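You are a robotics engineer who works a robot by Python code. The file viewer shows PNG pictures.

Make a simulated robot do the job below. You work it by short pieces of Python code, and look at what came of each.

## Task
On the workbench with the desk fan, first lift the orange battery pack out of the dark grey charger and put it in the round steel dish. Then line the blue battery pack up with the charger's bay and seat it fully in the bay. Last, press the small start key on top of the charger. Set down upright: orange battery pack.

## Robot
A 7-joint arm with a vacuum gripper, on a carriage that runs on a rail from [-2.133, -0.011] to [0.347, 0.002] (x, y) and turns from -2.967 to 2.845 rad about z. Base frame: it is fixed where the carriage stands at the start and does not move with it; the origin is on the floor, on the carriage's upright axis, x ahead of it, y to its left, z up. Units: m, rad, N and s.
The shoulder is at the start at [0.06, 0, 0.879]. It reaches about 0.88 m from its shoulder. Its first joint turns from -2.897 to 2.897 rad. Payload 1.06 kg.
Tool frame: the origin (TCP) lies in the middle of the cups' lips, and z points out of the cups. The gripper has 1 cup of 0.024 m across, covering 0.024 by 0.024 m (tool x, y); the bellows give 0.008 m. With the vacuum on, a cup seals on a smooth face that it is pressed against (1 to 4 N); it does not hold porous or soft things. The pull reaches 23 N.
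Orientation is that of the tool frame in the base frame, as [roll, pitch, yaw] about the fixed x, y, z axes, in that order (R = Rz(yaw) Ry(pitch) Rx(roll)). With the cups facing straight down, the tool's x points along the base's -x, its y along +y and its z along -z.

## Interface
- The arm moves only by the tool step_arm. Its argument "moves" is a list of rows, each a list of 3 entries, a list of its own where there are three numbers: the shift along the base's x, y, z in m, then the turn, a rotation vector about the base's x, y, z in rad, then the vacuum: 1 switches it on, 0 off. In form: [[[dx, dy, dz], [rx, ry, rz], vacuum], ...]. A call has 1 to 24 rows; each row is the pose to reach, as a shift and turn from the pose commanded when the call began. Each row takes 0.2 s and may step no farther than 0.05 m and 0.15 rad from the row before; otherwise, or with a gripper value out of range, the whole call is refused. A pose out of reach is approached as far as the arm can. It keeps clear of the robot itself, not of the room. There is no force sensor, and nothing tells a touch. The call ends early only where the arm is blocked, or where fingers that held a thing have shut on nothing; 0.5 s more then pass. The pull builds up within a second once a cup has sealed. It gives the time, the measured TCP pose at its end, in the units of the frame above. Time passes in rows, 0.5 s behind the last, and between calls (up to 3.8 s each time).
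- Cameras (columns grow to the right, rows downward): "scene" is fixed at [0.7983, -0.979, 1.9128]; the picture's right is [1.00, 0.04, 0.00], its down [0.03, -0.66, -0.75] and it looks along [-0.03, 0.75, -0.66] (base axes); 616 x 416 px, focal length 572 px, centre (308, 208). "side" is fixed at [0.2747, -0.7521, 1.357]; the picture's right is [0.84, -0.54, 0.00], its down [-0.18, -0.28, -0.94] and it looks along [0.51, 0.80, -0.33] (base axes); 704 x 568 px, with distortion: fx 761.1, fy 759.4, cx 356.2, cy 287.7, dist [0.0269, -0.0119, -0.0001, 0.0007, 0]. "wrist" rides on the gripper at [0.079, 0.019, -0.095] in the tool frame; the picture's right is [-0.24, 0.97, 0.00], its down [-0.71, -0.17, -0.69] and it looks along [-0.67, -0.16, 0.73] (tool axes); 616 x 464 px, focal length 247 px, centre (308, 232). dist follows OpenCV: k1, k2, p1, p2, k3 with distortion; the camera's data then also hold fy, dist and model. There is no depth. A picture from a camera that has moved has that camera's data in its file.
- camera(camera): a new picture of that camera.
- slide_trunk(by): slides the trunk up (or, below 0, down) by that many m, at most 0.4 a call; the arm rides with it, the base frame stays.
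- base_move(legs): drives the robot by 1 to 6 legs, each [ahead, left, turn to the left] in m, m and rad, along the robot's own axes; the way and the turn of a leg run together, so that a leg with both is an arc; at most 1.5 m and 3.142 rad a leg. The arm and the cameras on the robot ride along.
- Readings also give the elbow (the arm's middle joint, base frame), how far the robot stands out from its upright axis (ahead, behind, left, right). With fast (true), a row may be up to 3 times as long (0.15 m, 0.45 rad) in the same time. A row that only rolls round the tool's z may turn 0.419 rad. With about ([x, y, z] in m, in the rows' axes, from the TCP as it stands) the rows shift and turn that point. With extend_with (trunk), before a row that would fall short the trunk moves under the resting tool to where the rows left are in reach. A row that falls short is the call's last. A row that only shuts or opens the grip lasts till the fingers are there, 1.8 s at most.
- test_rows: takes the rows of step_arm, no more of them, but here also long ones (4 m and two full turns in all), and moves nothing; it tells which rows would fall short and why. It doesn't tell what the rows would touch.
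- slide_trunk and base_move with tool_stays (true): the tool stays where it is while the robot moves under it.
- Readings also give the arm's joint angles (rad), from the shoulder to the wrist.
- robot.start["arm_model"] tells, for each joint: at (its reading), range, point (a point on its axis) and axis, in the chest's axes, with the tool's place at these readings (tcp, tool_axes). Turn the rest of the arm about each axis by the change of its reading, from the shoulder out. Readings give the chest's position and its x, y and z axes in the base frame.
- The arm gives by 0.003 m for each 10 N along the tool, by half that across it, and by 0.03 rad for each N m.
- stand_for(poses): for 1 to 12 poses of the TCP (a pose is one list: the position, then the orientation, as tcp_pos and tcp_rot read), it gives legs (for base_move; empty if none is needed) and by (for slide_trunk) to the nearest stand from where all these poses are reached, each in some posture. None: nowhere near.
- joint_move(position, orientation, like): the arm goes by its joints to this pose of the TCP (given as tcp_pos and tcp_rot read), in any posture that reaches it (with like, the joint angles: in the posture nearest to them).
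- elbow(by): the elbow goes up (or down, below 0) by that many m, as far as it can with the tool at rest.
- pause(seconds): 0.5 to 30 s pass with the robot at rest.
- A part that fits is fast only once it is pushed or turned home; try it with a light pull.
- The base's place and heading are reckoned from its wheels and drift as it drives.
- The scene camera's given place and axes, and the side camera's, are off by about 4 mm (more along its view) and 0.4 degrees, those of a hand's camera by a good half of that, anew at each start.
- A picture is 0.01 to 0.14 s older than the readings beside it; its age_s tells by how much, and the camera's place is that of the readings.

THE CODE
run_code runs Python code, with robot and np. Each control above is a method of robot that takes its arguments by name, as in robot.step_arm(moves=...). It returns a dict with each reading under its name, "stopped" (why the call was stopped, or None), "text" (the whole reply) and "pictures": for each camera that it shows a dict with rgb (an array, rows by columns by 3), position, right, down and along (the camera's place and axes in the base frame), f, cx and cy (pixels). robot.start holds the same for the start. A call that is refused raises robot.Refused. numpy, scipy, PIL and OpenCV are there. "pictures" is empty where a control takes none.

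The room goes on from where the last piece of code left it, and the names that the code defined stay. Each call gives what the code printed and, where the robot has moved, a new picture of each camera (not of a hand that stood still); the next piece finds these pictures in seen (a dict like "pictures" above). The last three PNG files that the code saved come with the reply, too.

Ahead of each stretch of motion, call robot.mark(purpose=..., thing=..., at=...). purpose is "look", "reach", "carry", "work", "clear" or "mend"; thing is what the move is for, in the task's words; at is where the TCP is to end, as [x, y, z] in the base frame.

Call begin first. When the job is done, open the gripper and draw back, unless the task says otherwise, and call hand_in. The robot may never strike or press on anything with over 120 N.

Request:
begin()

```text
The code runs in /workdir/runs/start0.
clock: 0.0
tcp_pos: [0.4525, 0.0588, 1.16]
tcp_rot: [3.14, 0.0, -3.141]
joint angles: [-0.192, 0.143, -0.052, 1.073, 0.009, 1.925, 0.143]
elbow: [0.1417, 0.0161, 1.1991]
trunk travel left (down, up): [-0.286, 0.304]
robot x, y, heading: [-0.0008, 0.0007, 0.0]
stands out: [0.558, 2.344, 0.219, 0.219]
chest position: [0.0005, 0.0002, 0.8797]
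chest axes: [[1.0, 0.0, 0.0], [0.0, 1.0, 0.0], [0.0, 0.0, 1.0]]
at 0 s; pictures: scene, wrist, side
```

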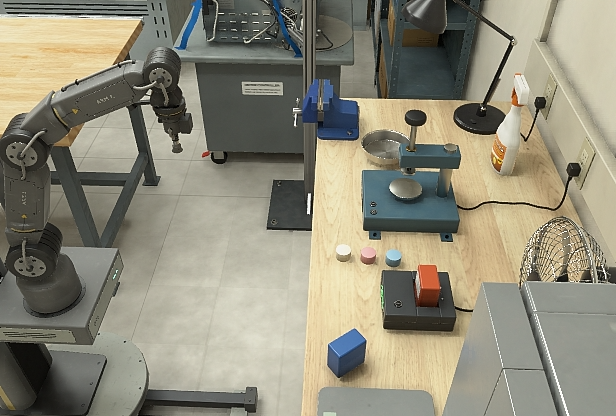

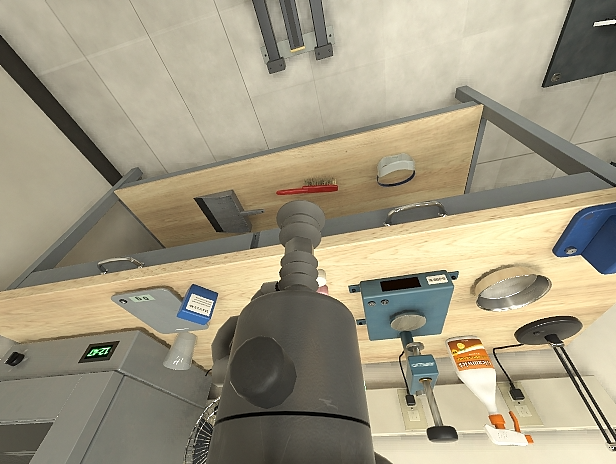

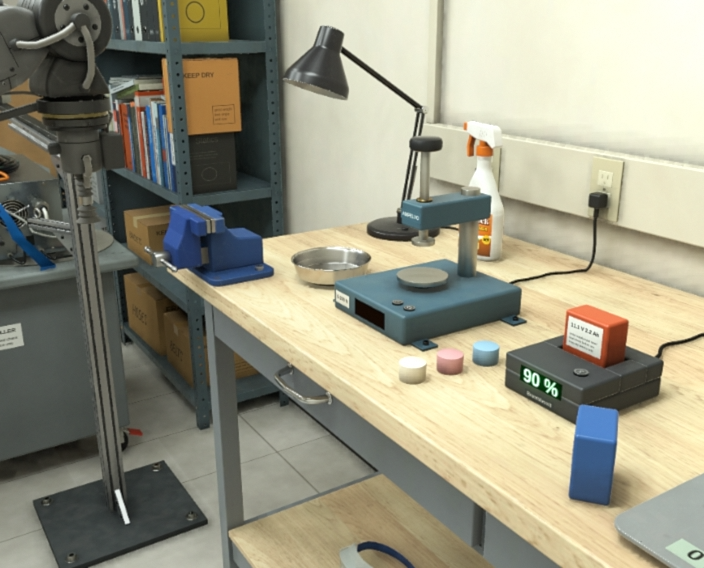

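```python
import cv2, os, json
from PIL import Image
S=robot.start
print({k:(v if k not in('pictures',) else None) for k,v in S.items()})
for n,p in S['pictures'].items():
    print(n,{k:v for k,v in p.items() if k!='rgb'})
def crop(p,box,s,name):
    im=Image.fromarray(p['rgb'] if isinstance(p,dict) else p).crop(box)
    im=im.resize((int(im.width*s),int(im.height*s)),Image.BICUBIC); im.save(name)
P0=S['pictures']
crop(P0['scene'],(300,230,480,400),6,'a.png')
crop(P0['side'],(490,290,690,520),5,'b.png')
print(os.getcwd())
```

```text
{'stopped': None, 'text': 'clock: 0.0\ntcp_pos: [0.4525, 0.0588, 1.16]\ntcp_rot: [3.14, 0.0, -3.141]\njoint angles: [-0.192, 0.143, -0.052, 1.073, 0.009, 1.925, 0.143]\nelbow: [0.1417, 0.0161, 1.1991]\ntrunk travel left (down, up): [-0.286, 0.304]\nrobot x, y, heading: [-0.0008, 0.0007, 0.0]\nstands out: [0.558, 2.344, 0.219, 0.219]\nchest position: [0.0005, 0.0002, 0.8797]\nchest axes: [[1.0, 0.0, 0.0], [0.0, 1.0, 0.0], [0.0, 0.0, 1.0]]', 'clock': 0.0, 'tcp_pos': [0.4525, 0.0588, 1.16], 'tcp_rot': [3.14, 0.0, -3.141], 'joint angles': [-0.192, 0.143, -0.052, 1.073, 0.009, 1.925, 0.143], 'elbow': [0.1417, 0.0161, 1.1991], 'trunk travel left (down, up)': [-0.286, 0.304], 'robot x, y, heading': [-0.0008, 0.0007, 0.0], 'stands out': [0.558, 2.344, 0.219, 0.219], 'chest position': [0.0005, 0.0002, 0.8797], 'chest axes': [[1.0, 0.0, 0.0], [0.0, 1.0, 0.0], [0.0, 0.0, 1.0]], 'pictures': None, 'arm_model': {'at': [-0.19129, 0.14277, -0.05219, 1.0739, 0.00785, 1.92492, 0.14242], 'range': [[-2.86234, 2.86234], [-1.46608, 2.05949], [-2.56563, 2.56563], [0.03491, 2.56563], [-2.86234, 2.86234], [-2.00713, 2.00713], [-3.00197, 3.00197]], 'point': [[0.06, 0.0, -0.1637], [0.06, 0.0, 0.0], [0.0739, 0.0027, 0.0984], [0.1426, 0.014, 0.3227], [0.2331, 0.0273,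 0.396], [0.4526, 0.0588, 0.478], [0.4526, 0.0588, 0.408]], 'axis': [[0.0, 0.0, -1.0], [-0.1901, 0.9818, 0.0], [0.1397, 0.0271, 0.9898], [-0.1392, 0.9902, -0.0074], [0.9284, 0.1331, 0.3469], [-0.1419, 0.9899, 0.0], [0.0, 0.0, -1.0]], 'slides': [False, False, False, False, False, False, False], 'tcp': [0.4526, 0.0588, 0.28], 'tool_axes': [[-1.0, 0.0, 0.0], [0.0, 1.0, 0.0], [0.0, 0.0, -1.0]]}}
scene {'position': array([ 0.7983, -0.979 ,  1.9128]), 'right': array([0.9991, 0.042 , 0.    ]), 'down': array([ 0.0277, -0.6595, -0.7512]), 'along': array([-0.0315,  0.7506, -0.66  ]), 'f': 571.5, 'cx': 308.0, 'cy': 208.0, 'age_s': 0.093}
wrist {'position': array([0.3739, 0.0777, 1.255 ]), 'right': array([ 2.359e-01,  9.717e-01, -8.000e-04]), 'down': array([ 0.7075, -0.1713,  0.6856]), 'along': array([ 0.6662, -0.1623, -0.7279]), 'f': 246.9, 'cx': 308.0, 'cy': 232.0, 'age_s': 0.094}
side {'position': array([ 0.2747, -0.7521,  1.357 ]), 'right': array([ 0.8431, -0.5377,  0.    ]), 'down': array([-0.1773, -0.278 , -0.9441]), 'along': array([ 0.5076,  0.796 , -0.3297]), 'f': 761.1, 'cx': 356.2, 'cy': 287.7, 'fy': 759.4, 'dist': array([ 0.0269, -0.0119, -0.0001,  0.0007,  0.    ]), 'model': 'radial', 'age_s': 0.092}
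/workdir/runs/start0
at 0 s; pictures: a.png, b.png
```

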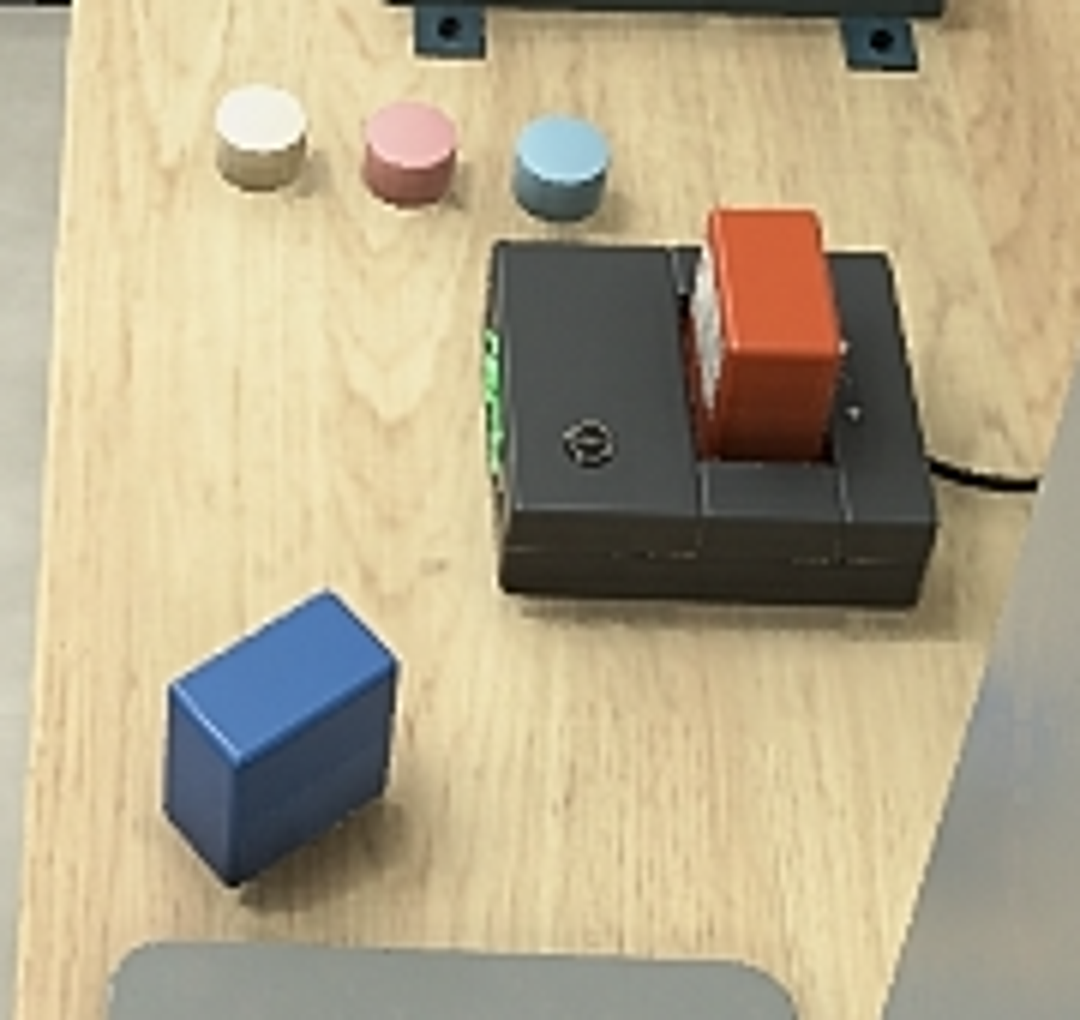

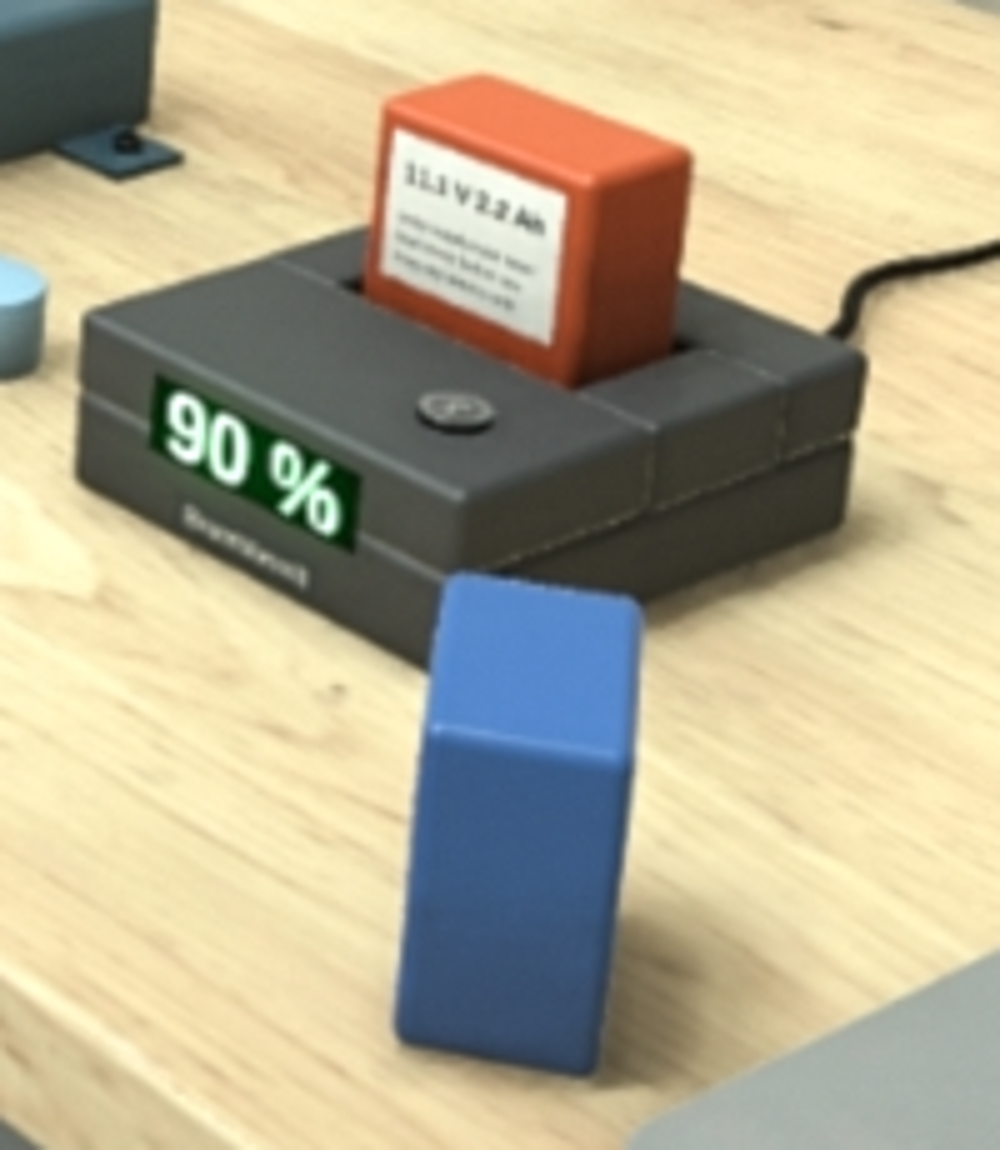

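```python
def Rm(p): return np.array([p['right'],p['down'],p['along']],float)
def ray(p,uv):
    x=(uv[0]-p['cx'])/p['f']; y=(uv[1]-p['cy'])/p.get('fy',p['f'])
    if 'dist' in p:
        x,y=cv2.undistortPoints(np.array([[[x,y]]],float),np.eye(3),np.array(p['dist'],float))[0,0]
    d=Rm(p).T@np.array([x,y,1.]); return np.array(p['position'],float),d/np.linalg.norm(d)
def proj(p,X):
    X=np.atleast_2d(np.array(X,float)); c=(X-p['position'])@Rm(p).T
    x=c[:,0]/c[:,2]; y=c[:,1]/c[:,2]
    if 'dist' in p:
        k1,k2,p1,p2,k3=p['dist']; r=x*x+y*y; k=1+k1*r+k2*r*r+k3*r**3
        x,y=x*k+2*p1*x*y+p2*(r+2*x*x), y*k+p1*(r+2*y*y)+2*p2*x*y
    return np.stack([x*p['f']+p['cx'],y*p.get('fy',p['f'])+p['cy']],1)
def tri(*obs):
    A=np.zeros((3,3));b=np.zeros(3);rs=[]
    for p,uv in obs:
        o,d=ray(p,uv);M=np.eye(3)-np.outer(d,d);A+=M;b+=M@o;rs.append((o,M))
    X=np.linalg.solve(A,b); return X.round(4),[round(float(np.linalg.norm(M@(X-o))),4) for o,M in rs]
def onz(p,uv,z):
    o,d=ray(p,uv); return o+d*(z-o[2])/d[2]
sc=P0['scene'];sd=P0['side'];wr=P0['wrist']
A=lambda u,v:(sc,(300+u/6,230+v/6)); B=lambda u,v:(sd,(490+u/5,290+v/5))
pts={'o_fl(+y,-x)':((709,209),(383,101)),'o +y+x':((820,210),(484,70)),'o -y+x':((840,352),(694,149)),'o -y-x':((724,351),(588,184)),
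'ch +y-x':((495,240),(82,315)),'ch -y-x':((515,510),(462,499)),'ch -y+x':((937,520),(866,354)),'ch bot -y+x':((917,607),(845,525)),'key':((589,442),(456,408)),
'b1':((168,686),(447,571)),'b2':((328,588),(643,595))}
for k,(a,b) in pts.items(): print(k,tri(A(*a),B(*b)))
for k,(a,b) in {'b left':((168,686),(428,730)),'b far':((328,588),(447,571)),'b right':((401,661),(643,595)),'b near':((238,765),(633,758)),'b near bot':((231,888),(594,1078)),'b left bot':((164,810),(393,1042))}.items(): print(k,tri(A(*a),B(*b)))
crop(sc,(340,100,480,250),7,'a.png')
crop(sd,(270,120,530,360),4,'b.png')
crop(wr,(100,250,400,400),4,'c.png')
```

```text
o_fl(+y,-x) (array([ 1.001 , -0.1204,  1.0033]), [0.0004, 0.0004])
o +y+x (array([ 1.041 , -0.1187,  1.0031]), [0.0007, 0.0007])
o -y+x (array([ 1.0393, -0.1869,  1.0041]), [0.0004, 0.0004])
o -y-x (array([ 0.9993, -0.1879,  1.0037]), [0.0004, 0.0004])
ch +y-x (array([ 0.9307, -0.0883,  0.9478]), [0.0001, 0.0001])
ch -y-x (array([ 0.9303, -0.2167,  0.9491]), [0.0004, 0.0004])
ch -y+x (array([ 1.0774, -0.2161,  0.9501]), [0.0001, 0.0001])
ch bot -y+x (array([ 1.0784, -0.2168,  0.9016]), [0.0004, 0.0004])
key (array([ 0.9577, -0.1897,  0.9546]), [0.0004, 0.0004])
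b1 (array([ 0.8065, -0.3255,  1.0066]), [0.0096, 0.0096])
b2 (array([ 0.8635, -0.3049,  0.9954]), [0.0135, 0.0135])
b left (array([ 0.8096, -0.3129,  0.973 ]), [0.0001, 0.0001])
b far (array([ 0.8623, -0.2709,  0.9734]), [0.0008, 0.0008])
b right (array([ 0.8857, -0.3015,  0.9755]), [0.0002, 0.0002])
b near (array([ 0.8323, -0.3431,  0.9747]), [0.0001, 0.0001])
b near bot (array([ 0.8327, -0.3426,  0.9023]), [0.0003, 0.0003])
b left bot (array([ 0.8099, -0.3121,  0.9008]), [0.0001, 0.0001])
at 0 s; pictures: a.png, b.png, c.png
```

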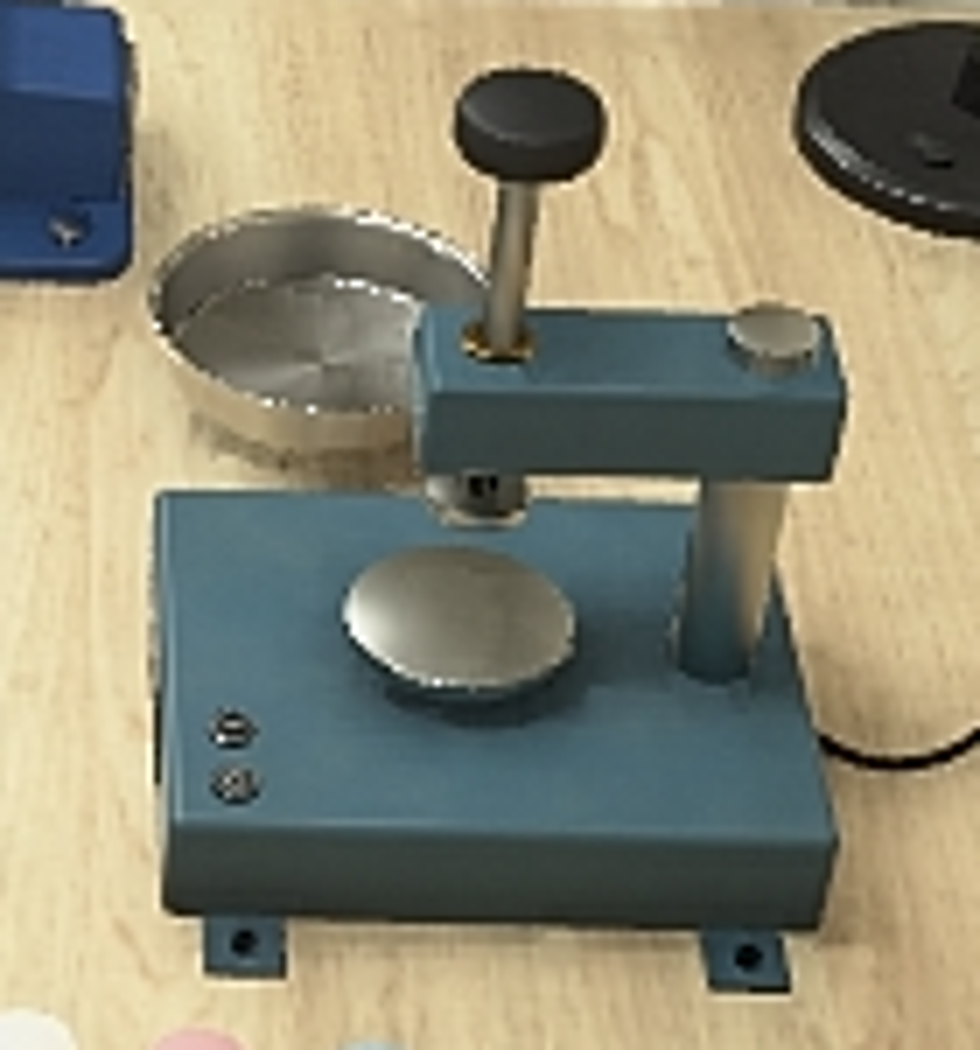

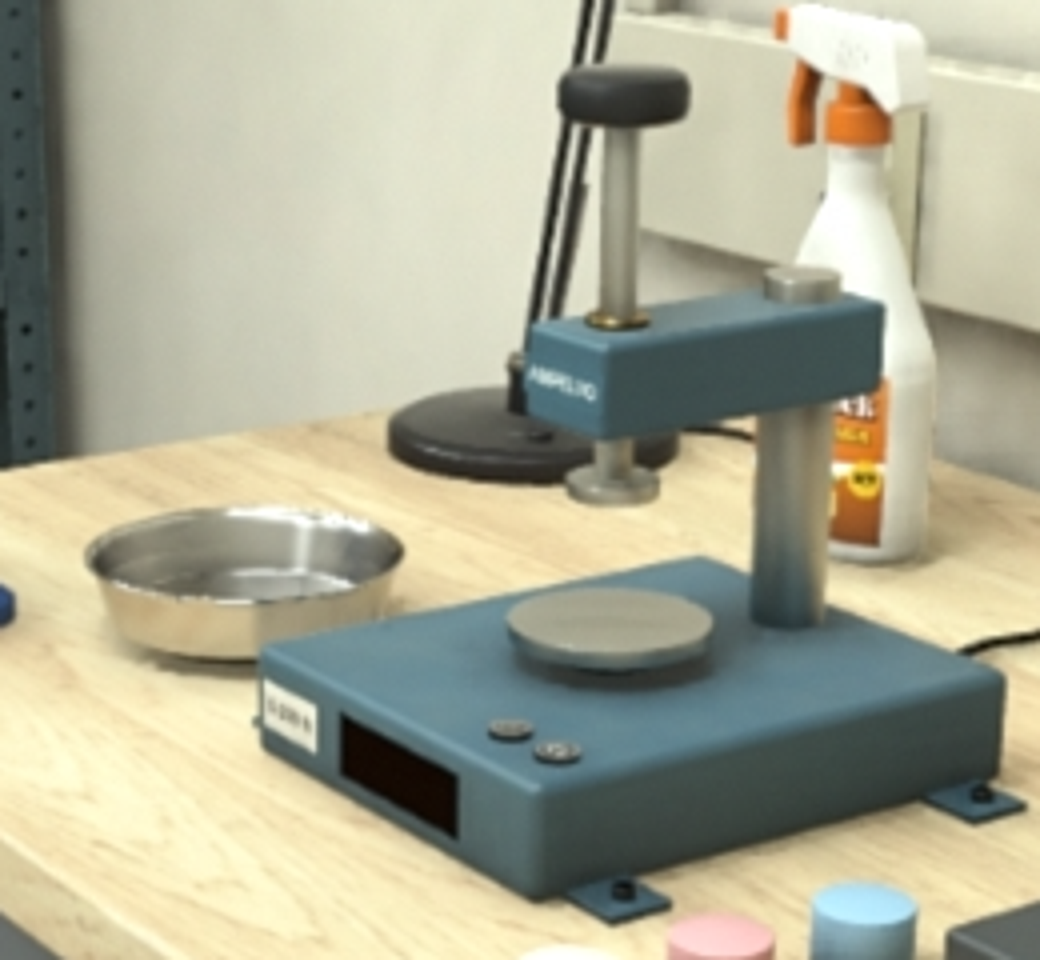

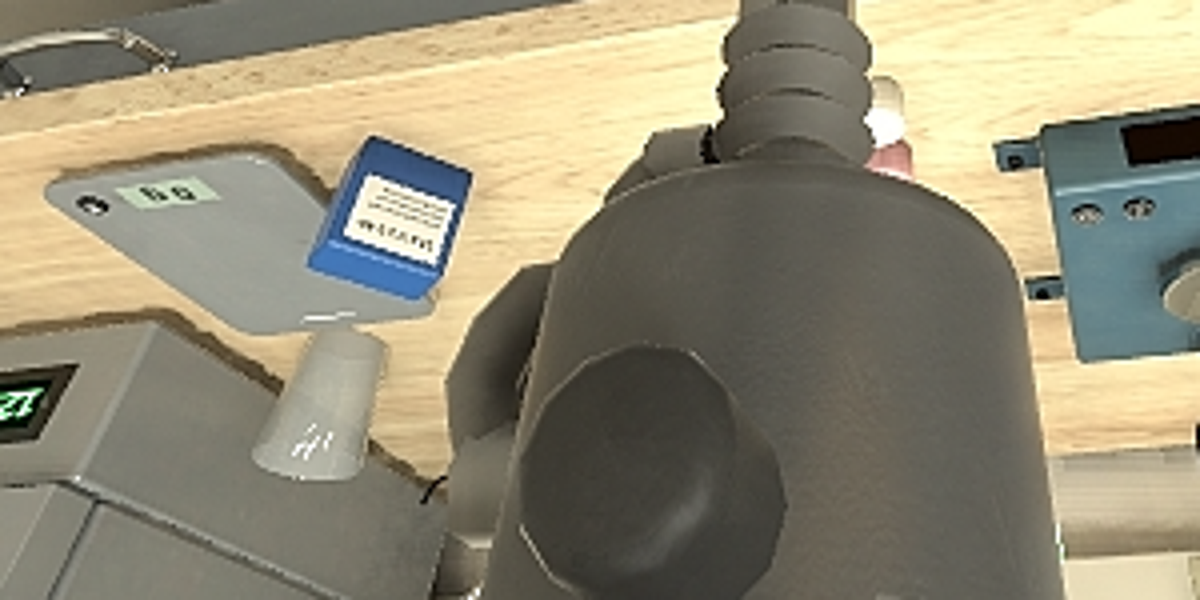

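```python
A2=lambda u,v:(sc,(340+u/7,100+v/7)); B2=lambda u,v:(sd,(270+u/4,120+v/4))
for k,(a,b) in {'knob':((530,105),(625,78)),'col':((772,331),(802,274)),'plate':((460,618),(610,621)),'base-y-x':((175,825),(538,795)),'base+y-x':((158,492),(260,650)),'base-y+x':((838,838),(1005,675)),'dishrim':((330,310),(245,554))}.items(): print(k,tri(A2(*a),B2(*b)))
from scipy.optimize import least_squares
rimobs=[A2(150,298),A2(330,207),A2(320,412),A2(200,230),A2(450,245),A2(200,375),A2(400,407),B2(85,556),B2(405,550),B2(245,507),B2(245,603),B2(150,593),B2(340,590),B2(150,516),B2(340,514)]
def res(x): return [np.linalg.norm(onz(p,uv,x[2])[:2]-x[:2])-x[3] for p,uv in rimobs]
r=least_squares(res,[0.97,0.4,0.94,0.07]);print(r.x,r.fun.round(4))
print('floor centre',onz(*A2(330,360),0.905))
crop(wr,(440,190,616,340),6,'a.png')
crop(sc,(420,180,616,416),4,'b.png')
print(onz(wr,(100+155/4,250+320/4),0.901), onz(wr,(100+345/4,250+350/4),0.901))
for z in (1.2,1.3,1.35,1.4): print(z,onz(sc,(484,283),z),onz(sc,(616,283),z))
D=[np.pi,0,np.pi]
print(robot.stand_for(poses=[[1.02,-0.153,1.0]+D,[1.02,-0.153,1.15]+D,[0.97,0.45,0.97]+D,[0.97,0.45,1.15]+D,[0.847,-0.307,0.97]+D]))
```

```text
knob (array([1.0044, 0.1913, 1.1856]), [0.0003, 0.0003])
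col (array([1.0993, 0.1902, 1.0974]), [0.0008, 0.0008])
plate (array([1.0053, 0.1902, 0.9636]), [0.0006, 0.0006])
base-y-x (array([0.8973, 0.0919, 0.9431]), [0.0003, 0.0003])
base+y-x (array([0.8969, 0.2898, 0.9426]), [0.0002, 0.0002])
base-y+x (array([1.1342, 0.0939, 0.9446]), [0.0002, 0.0002])
dishrim (array([0.974 , 0.4306, 0.9351]), [0.001, 0.001])
[0.97186329 0.42750348 0.93820293 0.0756264 ] [-0.0017  0.0003  0.0004 -0.0006 -0.0012 -0.0002 -0.     -0.0002 -0.0008
 -0.0001  0.0028  0.0003 -0.0016  0.0014  0.0014]
floor centre [0.97746829 0.43502084 0.905     ]
[ 0.98459258 -0.61937355  0.901     ] [ 1.06812339 -0.50448461  0.901     ]
1.2 [ 1.06123159 -0.34287224  1.2       ] [ 1.27806761 -0.33375693  1.2       ]
1.3 [ 1.02434444 -0.43211576  1.3       ] [ 1.21076014 -0.42427924  1.3       ]
1.35 [ 1.00590087 -0.47673751  1.35      ] [ 1.17710641 -0.4695404   1.35      ]
1.4 [ 0.98745729 -0.52135927  1.4       ] [ 1.14345268 -0.51480156  1.4       ]
{'stopped': None, 'text': 'legs: None\nby: None', 'legs': None, 'by': None, 'pictures': {}}
at 0 s; pictures: scene, wrist, side, a.png, b.png
```

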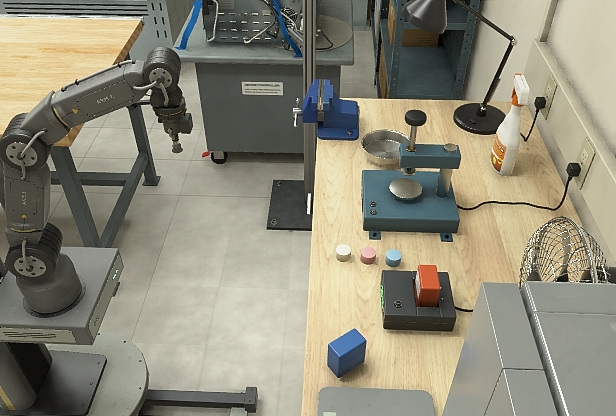

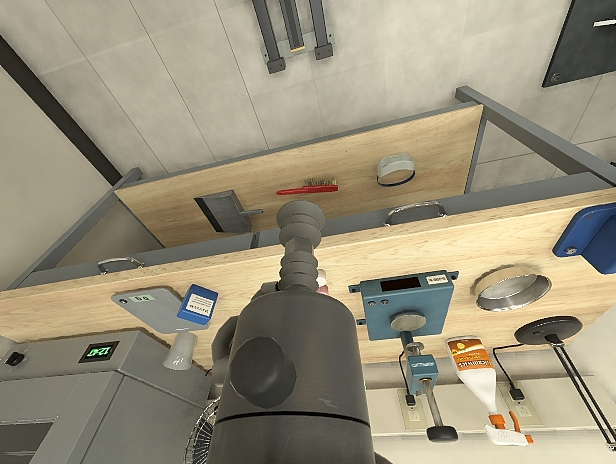

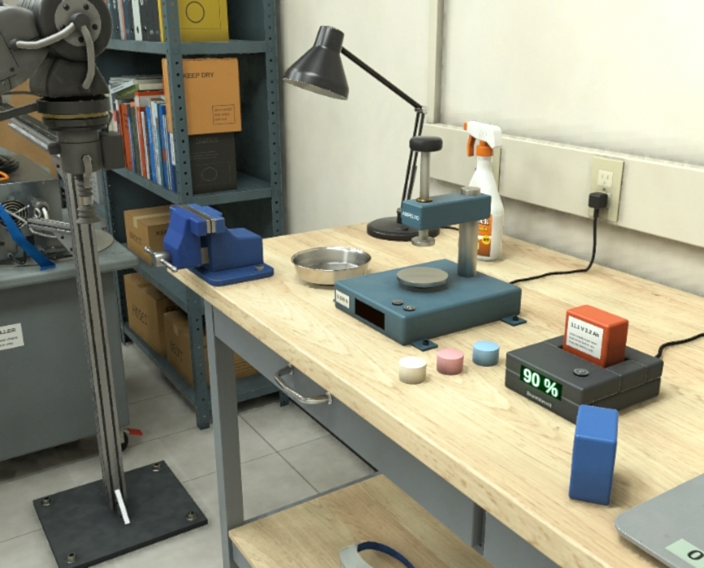

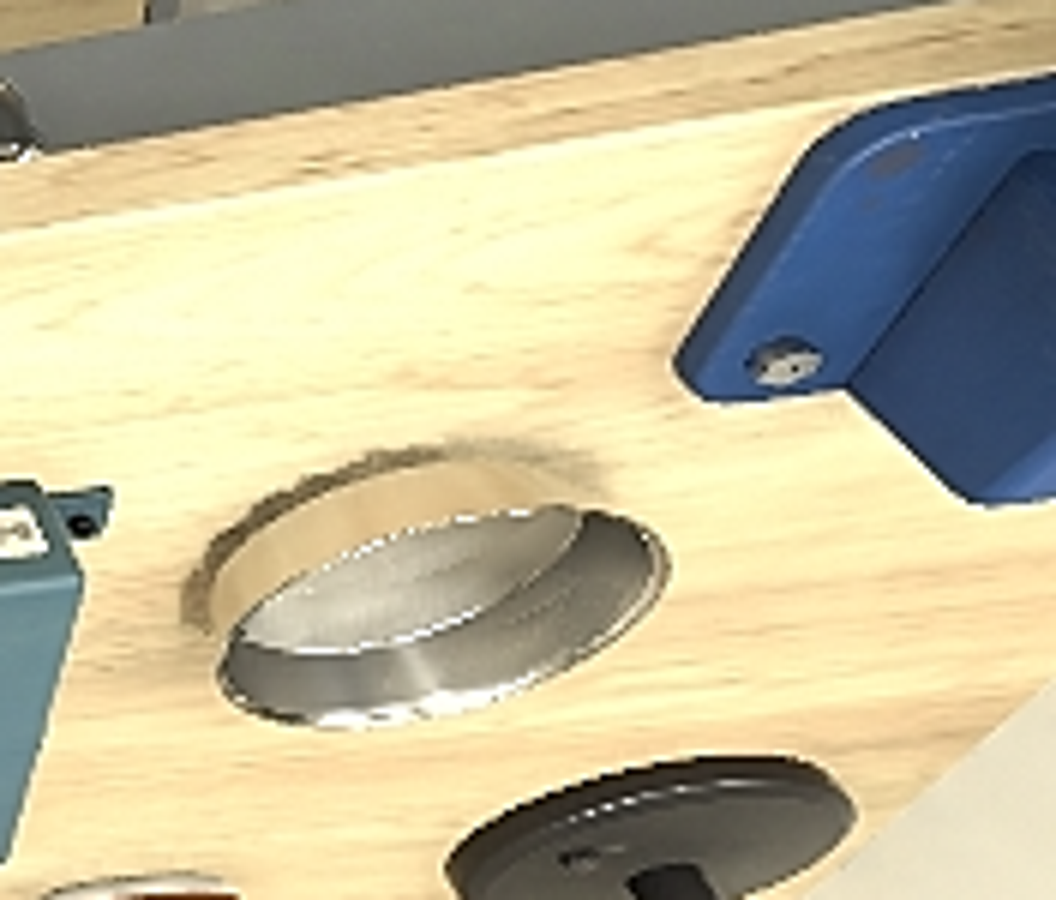

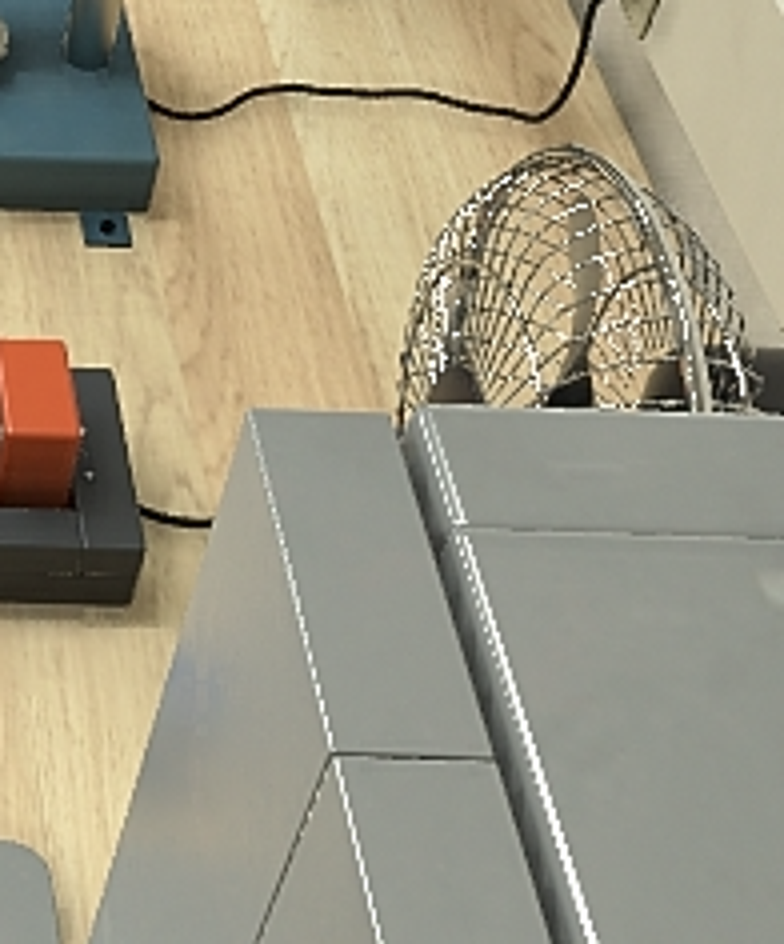

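```python
from scipy.spatial.transform import Rotation as Rot
AM=S['arm_model']
def fk(q,all=False):
    R=np.eye(3);t=np.zeros(3);pts=[]
    for i in range(7):
        a=np.array(AM['axis'][i]);a/=np.linalg.norm(a);p=np.array(AM['point'][i])
        pts.append(R@p+t)
        Ri=Rot.from_rotvec(a*(q[i]-AM['at'][i])).as_matrix()
        t=R@(p-Ri@p)+t;R=R@Ri
    T=R@np.array(AM['tcp'])+t;RT=R@np.array(AM['tool_axes']).T
    return (T,RT,np.array(pts)) if all else (T,RT)
for e in (0.035,0.1,0.2,0.3,0.4,0.5,0.6,0.8):
    q=list(AM['at']);q[3]=e;T,RT,p=fk(q,True);print(e,np.linalg.norm(p[5]-p[1]).round(4))
C=lambda u,v:(wr,(440+u/6,190+v/6))
ro=rimobs+[C(216,675),C(671,562),C(370,728),C(530,510),C(400,533),C(570,665),C(280,598)]
r=least_squares(lambda x:[np.linalg.norm(onz(p,uv,x[2])[:2]-x[:2])-x[3] for p,uv in ro],[0.97,0.4,0.94,0.07]);print(r.x,r.fun.round(4))
dc=r.x[:2]
for o in [A2(172,337),A2(230,292),A2(330,281),A2(400,298),C(240,640),C(340,652),C(450,625),C(540,570),C(583,520)]:
    print([round(np.linalg.norm(onz(*o,z)[:2]-dc),4) for z in (0.902,0.905,0.908)])
u=dc-np.array([0.347,0.002]);print(np.linalg.norm(u));u/=np.linalg.norm(u)
for d in (0,0.01,0.015,0.02,0.025,0.03,0.04,0.05):
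    xy=dc-u*d
    print(d,xy.round(3),robot.stand_for(poses=[[xy[0],xy[1],0.975]+D])['text'].replace('\n',' '),'|',robot.stand_for(poses=[[xy[0],xy[1],0.975]+D,[xy[0],xy[1],1.03]+D,[1.02,-0.153,1.0]+D,[1.02,-0.153,1.06]+D,[0.847,-0.307,0.97]+D])['text'].replace('\n',' '))
```

```text
0.035 0.6802
0.1 0.6818
0.2 0.683
0.3 0.6824
0.4 0.6802
0.5 0.6762
0.6 0.6705
0.8 0.6542
[0.96903551 0.4228678  0.93947515 0.07543045] [-0.0041  0.0034 -0.0025 -0.0001  0.0027 -0.0039 -0.0016 -0.0004 -0.0008
  0.0011  0.0015 -0.0008 -0.0027  0.0023  0.0024  0.0045 -0.0033 -0.0006
  0.0019  0.0059 -0.0072  0.0021]
[np.float64(0.0661), np.float64(0.0645), np.float64(0.0632)]
[np.float64(0.0732), np.float64(0.0695), np.float64(0.0659)]
[np.float64(0.0773), np.float64(0.0729), np.float64(0.0685)]
[np.float64(0.0773), np.float64(0.0733), np.float64(0.0694)]
[np.float64(0.0724), np.float64(0.0696), np.float64(0.0674)]
[np.float64(0.0789), np.float64(0.0731), np.float64(0.0675)]
[np.float64(0.0785), np.float64(0.072), np.float64(0.0655)]
[np.float64(0.0712), np.float64(0.0658), np.float64(0.0607)]
[np.float64(0.0687), np.float64(0.0656), np.float64(0.063)]
0.7510378701243979
0 [0.969 0.423] legs: None by: None | legs: None by: None
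0.01 [0.961 0.417] legs: None by: None | legs: None by: None
0.015 [0.957 0.414] legs: None by: None | legs: None by: None
0.02 [0.952 0.412] legs: None by: None | legs: None by: None
0.025 [0.948 0.409] legs: None by: None | legs: None by: None
0.03 [0.944 0.406] legs: None by: None | legs: None by: None
0.04 [0.936 0.4  ] legs: None by: None | legs: None by: None
0.05 [0.928 0.395] legs: [[0.3444, 0.0018, 0.0], [0.0, 0.0, 0.262]] by: 0.3 | legs: [[0.3444, 0.0018, 0.0], [0.0, 0.0, 0.262]] by: 0.3
at 0 s; pictures: scene, wrist, side
```

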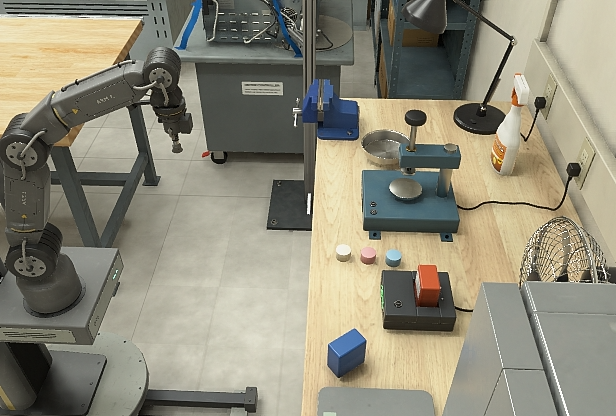

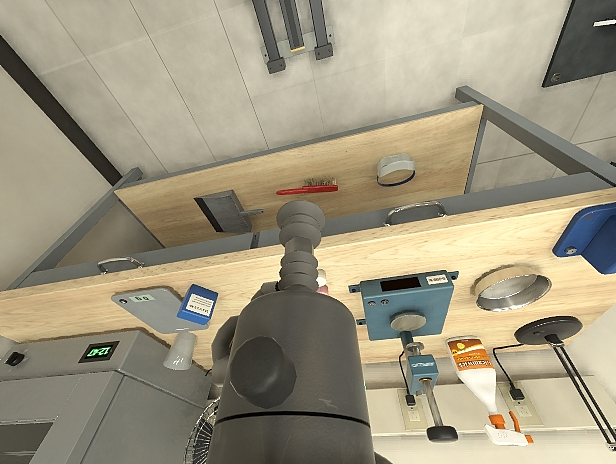

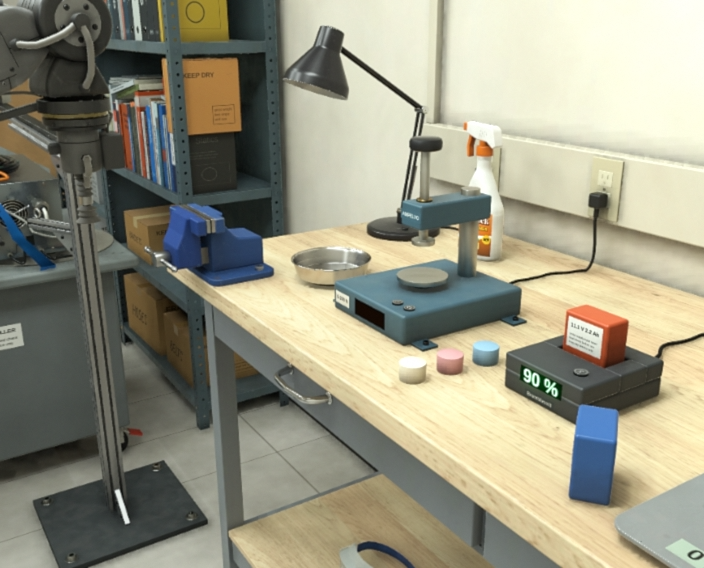

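```python
t0=np.array(S['tcp_pos'])
for d in (0.65,0.66,0.67,0.675,0.68,0.685,0.69,0.70):
    T=np.array([0.06+d,0.0,0.69])
    r=robot.test_rows(moves=[[list(T-t0),[0,0,0],0]])
    print(d,r['text'])
for hd in [0]:
  for d in (0,0.01,0.02,0.03):
    for lean in (0.05,0.1,0.15,0.2,0.3):
        xy=dc-u*d
        R=Rot.from_rotvec(np.array([u[1],-u[0],0])*lean)*Rot.from_euler('xyz',D)
        print(d,lean,robot.stand_for(poses=[[xy[0],xy[1],0.975]+list(R.as_euler('xyz'))])['text'].replace('\n',' '))
```

```text
0.65 every row is in reach
0.66 every row is in reach
0.67 every row is in reach
0.675 every row is in reach
0.68 every row is in reach
0.685 every row is in reach
0.69 would fall short: row 1 (row 1: the arm is stretched; short by 0.011 m and 0.0 rad; no clear posture reaches the last pose from here; it does with the tool turned by [0.367, -0.367, 0.0] rad about the base axes; with extend_with the robot looks for a place from which the rows are in reach)
0.7 would fall short: row 1 (row 1: the arm is stretched; short by 0.03 m and 0.0 rad; no clear posture reaches the last pose from here; it does with the tool turned by [0.367, -0.367, 0.0] rad about the base axes; with extend_with the robot looks for a place from which the rows are in reach)
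0 0.05 legs: None by: None
0 0.1 legs: None by: None
0 0.15 legs: None by: None
0 0.2 legs: None by: None
0 0.3 legs: [[0.3444, 0.0018, 0.0]] by: 0.3
0.01 0.05 legs: None by: None
0.01 0.1 legs: None by: None
0.01 0.15 legs: None by: None
0.01 0.2 legs: [[0.3444, 0.0018, 0.0], [0.0, 0.0, 0.262]] by: 0.3
0.01 0.3 legs: [[0.3444, 0.0018, 0.0]] by: 0.2
0.02 0.05 legs: None by: None
0.02 0.1 legs: None by: None
0.02 0.15 legs: [[0.3444, 0.0018, 0.0], [0.0, 0.0, 0.262]] by: 0.3
0.02 0.2 legs: [[0.3444, 0.0018, 0.0]] by: 0.3
0.02 0.3 legs: [[0.3444, 0.0018, 0.0]] by: 0.2
0.03 0.05 legs: None by: None
0.03 0.1 legs: [[0.3444, 0.0018, 0.0], [0.0, 0.0, 0.262]] by: 0.3
0.03 0.15 legs: [[0.3444, 0.0018, 0.0]] by: 0.3
0.03 0.2 legs: [[0.3444, 0.0018, 0.0]] by: 0.3
0.03 0.3 legs: [[0.3444, 0.0018, 0.0]] by: 0.2
at 0 s; pictures: scene, wrist, side
```

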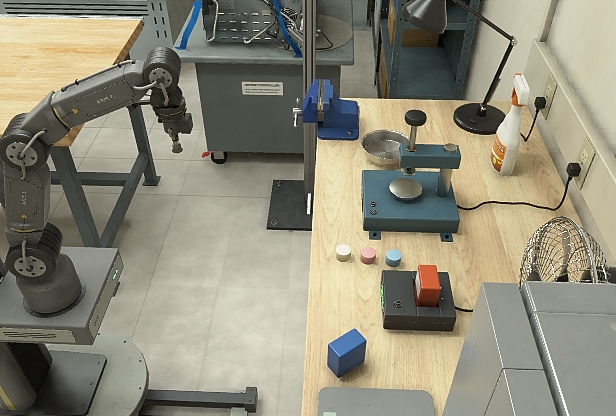

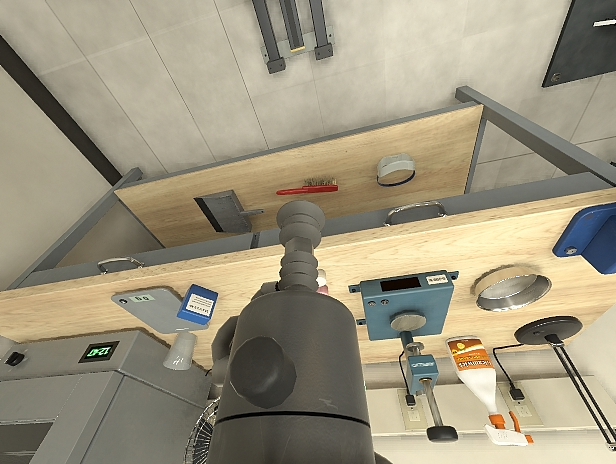

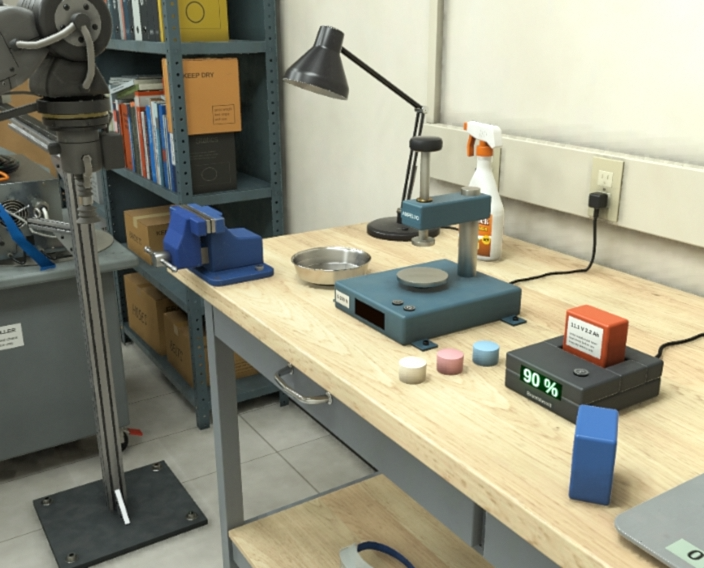

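```python
print('lamp',tri((sc,(422,22)),(sd,(316,82))))
def show(r): print(r['text'],'\nstopped:',r['stopped'])
robot.mark(purpose="reach",thing="orange battery pack",at=[1.02,-0.153,1.003])
r=robot.base_move(legs=[[0.347,0.0018,0.0]]);show(r)
if not r['stopped']:
    r=robot.slide_trunk(by=0.30,tool_stays=True);show(r)
if not r['stopped']:
    r=robot.base_move(legs=[[0,0,0.52]],tool_stays=True);show(r)
```

```text
lamp (array([1.0535, 0.6101, 1.2398]), [0.006, 0.006])
clock: 2.4
tcp_pos: [0.7949, 0.0606, 1.1593]
tcp_rot: [3.14, 0.0, -3.141]
joint angles: [-0.192, 0.143, -0.052, 1.073, 0.009, 1.925, 0.143]
elbow: [0.4845, 0.0178, 1.1999]
trunk travel left (down, up): [-0.286, 0.304]
robot x, y, heading: [0.3447, 0.0015, 0.001]
stands out: [0.496, 2.686, 0.219, 0.219]
chest position: [0.3412, 0.0015, 0.8791]
chest axes: [[1.0, 0.0, -0.0001], [0.0, 1.0, 0.0], [0.0001, 0.0, 1.0]] 
stopped: None
clock: 7.2
tcp_pos: [0.796, 0.061, 1.1579]
tcp_rot: [3.14, 0.0, -3.141]
joint angles: [-0.183, 0.127, -0.037, 1.976, 0.005, 1.04, 0.143]
elbow: [0.4801, 0.0162, 1.5003]
trunk travel left (down, up): [-0.586, 0.004]
robot x, y, heading: [0.3432, 0.002, -0.003]
stands out: [0.5, 2.686, 0.218, 0.218]
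chest position: [0.3424, 0.0007, 1.1764]
chest axes: [[1.0, 0.0, -0.0001], [0.0, 1.0, 0.0], [0.0001, 0.0, 1.0]] 
stopped: None
clock: 11.8
tcp_pos: [0.7956, 0.0576, 1.1595]
tcp_rot: [3.14, -0.001, 3.141]
joint angles: [0.155, 0.147, -0.316, 1.955, 0.052, 1.051, 0.021]
elbow: [0.4748, 0.0472, 1.4988]
trunk travel left (down, up): [-0.584, 0.006]
robot x, y, heading: [0.343, 0.0018, 0.514]
stands out: [0.477, 2.405, 1.412, 0.227]
chest position: [0.3415, 0.0026, 1.176]
chest axes: [[0.8713, 0.4908, -0.0001], [-0.4908, 0.8713, 0.0], [0.0001, 0.0, 1.0]] 
stopped: None
at 12 s; pictures: scene, wrist, side
```

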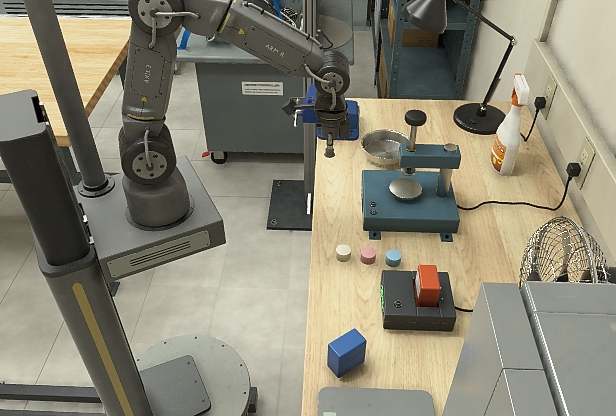

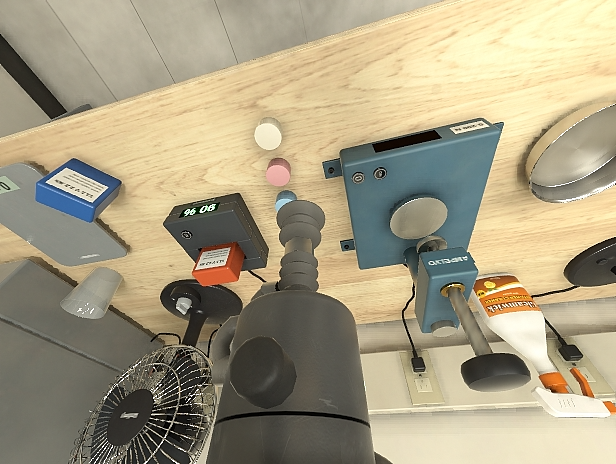

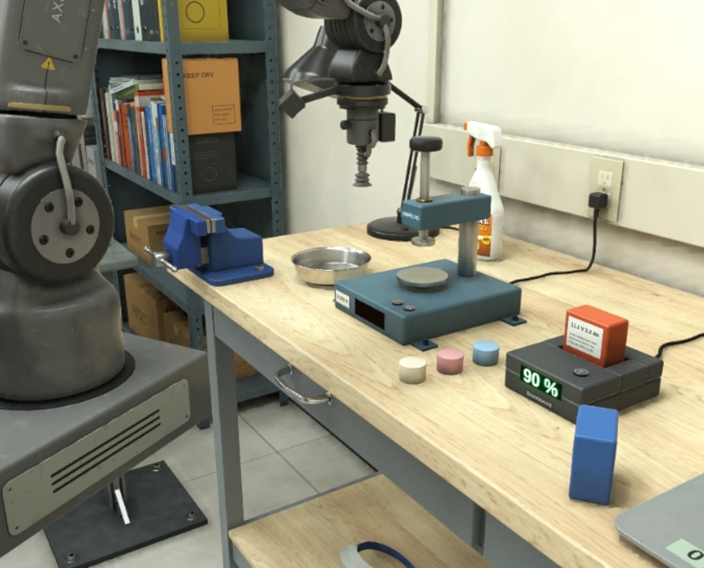

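```python
P1=dict(seen);R1=r
def marked(p,box,s,pts=(),lines=(),name=None):
    im=np.array(Image.fromarray(p['rgb']).crop(box).resize((int((box[2]-box[0])*s),int((box[3]-box[1])*s)),Image.BICUBIC))
    f=lambda X:((proj(p,X)-np.array(box[:2]))*s).round().astype(np.int32)
    for X in pts:
        cv2.drawMarker(im,tuple(int(v) for v in f(X)[0]),(255,0,255),cv2.MARKER_CROSS,12,1)
    for L in lines: cv2.polylines(im,[f(L)],True,(0,255,0),1)
    if name: Image.fromarray(im).save(name)
    return im
def circ(c,rad): return [[c[0]+rad*np.cos(a),c[1]+rad*np.sin(a),c[2]] for a in np.linspace(0,2*np.pi,40)]
def around(p,X,h):
    uv=proj(p,X)[0].round().astype(int); return (uv[0]-h,uv[1]-h,uv[0]+h,uv[1]+h)
T=np.array(r['tcp_pos'])
Image.fromarray(np.hstack([marked(P1[c],around(P1[c],T,25),14,[T],[circ(T,0.012)]) for c in('scene','side')])).save('a.png')
Image.fromarray(np.hstack([marked(P0[c],around(P0[c],t0,25),14,[t0],[circ(t0,0.012)]) for c in('scene','side')])).save('c.png')
Otop=[[1.001,-0.1204,1.0035],[1.041,-0.1187,1.0035],[1.0393,-0.1869,1.0035],[0.9993,-0.1879,1.0035]]
Btop=[[0.8096,-0.3129,0.974],[0.8623,-0.2709,0.974],[0.8857,-0.3015,0.974],[0.8323,-0.3431,0.974]]
Ctop=[[0.9305,-0.0883,0.949],[0.9303,-0.2167,0.949],[1.0778,-0.2161,0.949],[1.0778,-0.0883,0.949]]
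marked(P1['wrist'],(20,130,300,310),5,[[0.9577,-0.1897,0.9546]],[Otop,Btop,Ctop],'b.png')
print('fan',tri((P1['wrist'],(130,416)),(P1['scene'],(523,290))))
for x in (1.12,1.15,1.18,1.2):
    o,d=ray(P1['wrist'],(130,416));X=o+d*(x-o[0])/d[0];print(X,proj(sc,X))
```

```text
fan (array([ 1.1348, -0.3285,  1.1666]), [0.0023, 0.0023])
[ 1.12       -0.31645773  1.16794876] [[511.91775125 284.78022561]]
[ 1.15       -0.34561486  1.16141288] [[532.95962857 301.12170475]]
[ 1.18       -0.37477199  1.15487699] [[554.82896467 318.10580243]]
[ 1.2        -0.39421007  1.15051973] [[569.89264471 329.80451208]]
at 12 s; pictures: a.png, c.png, b.png
```

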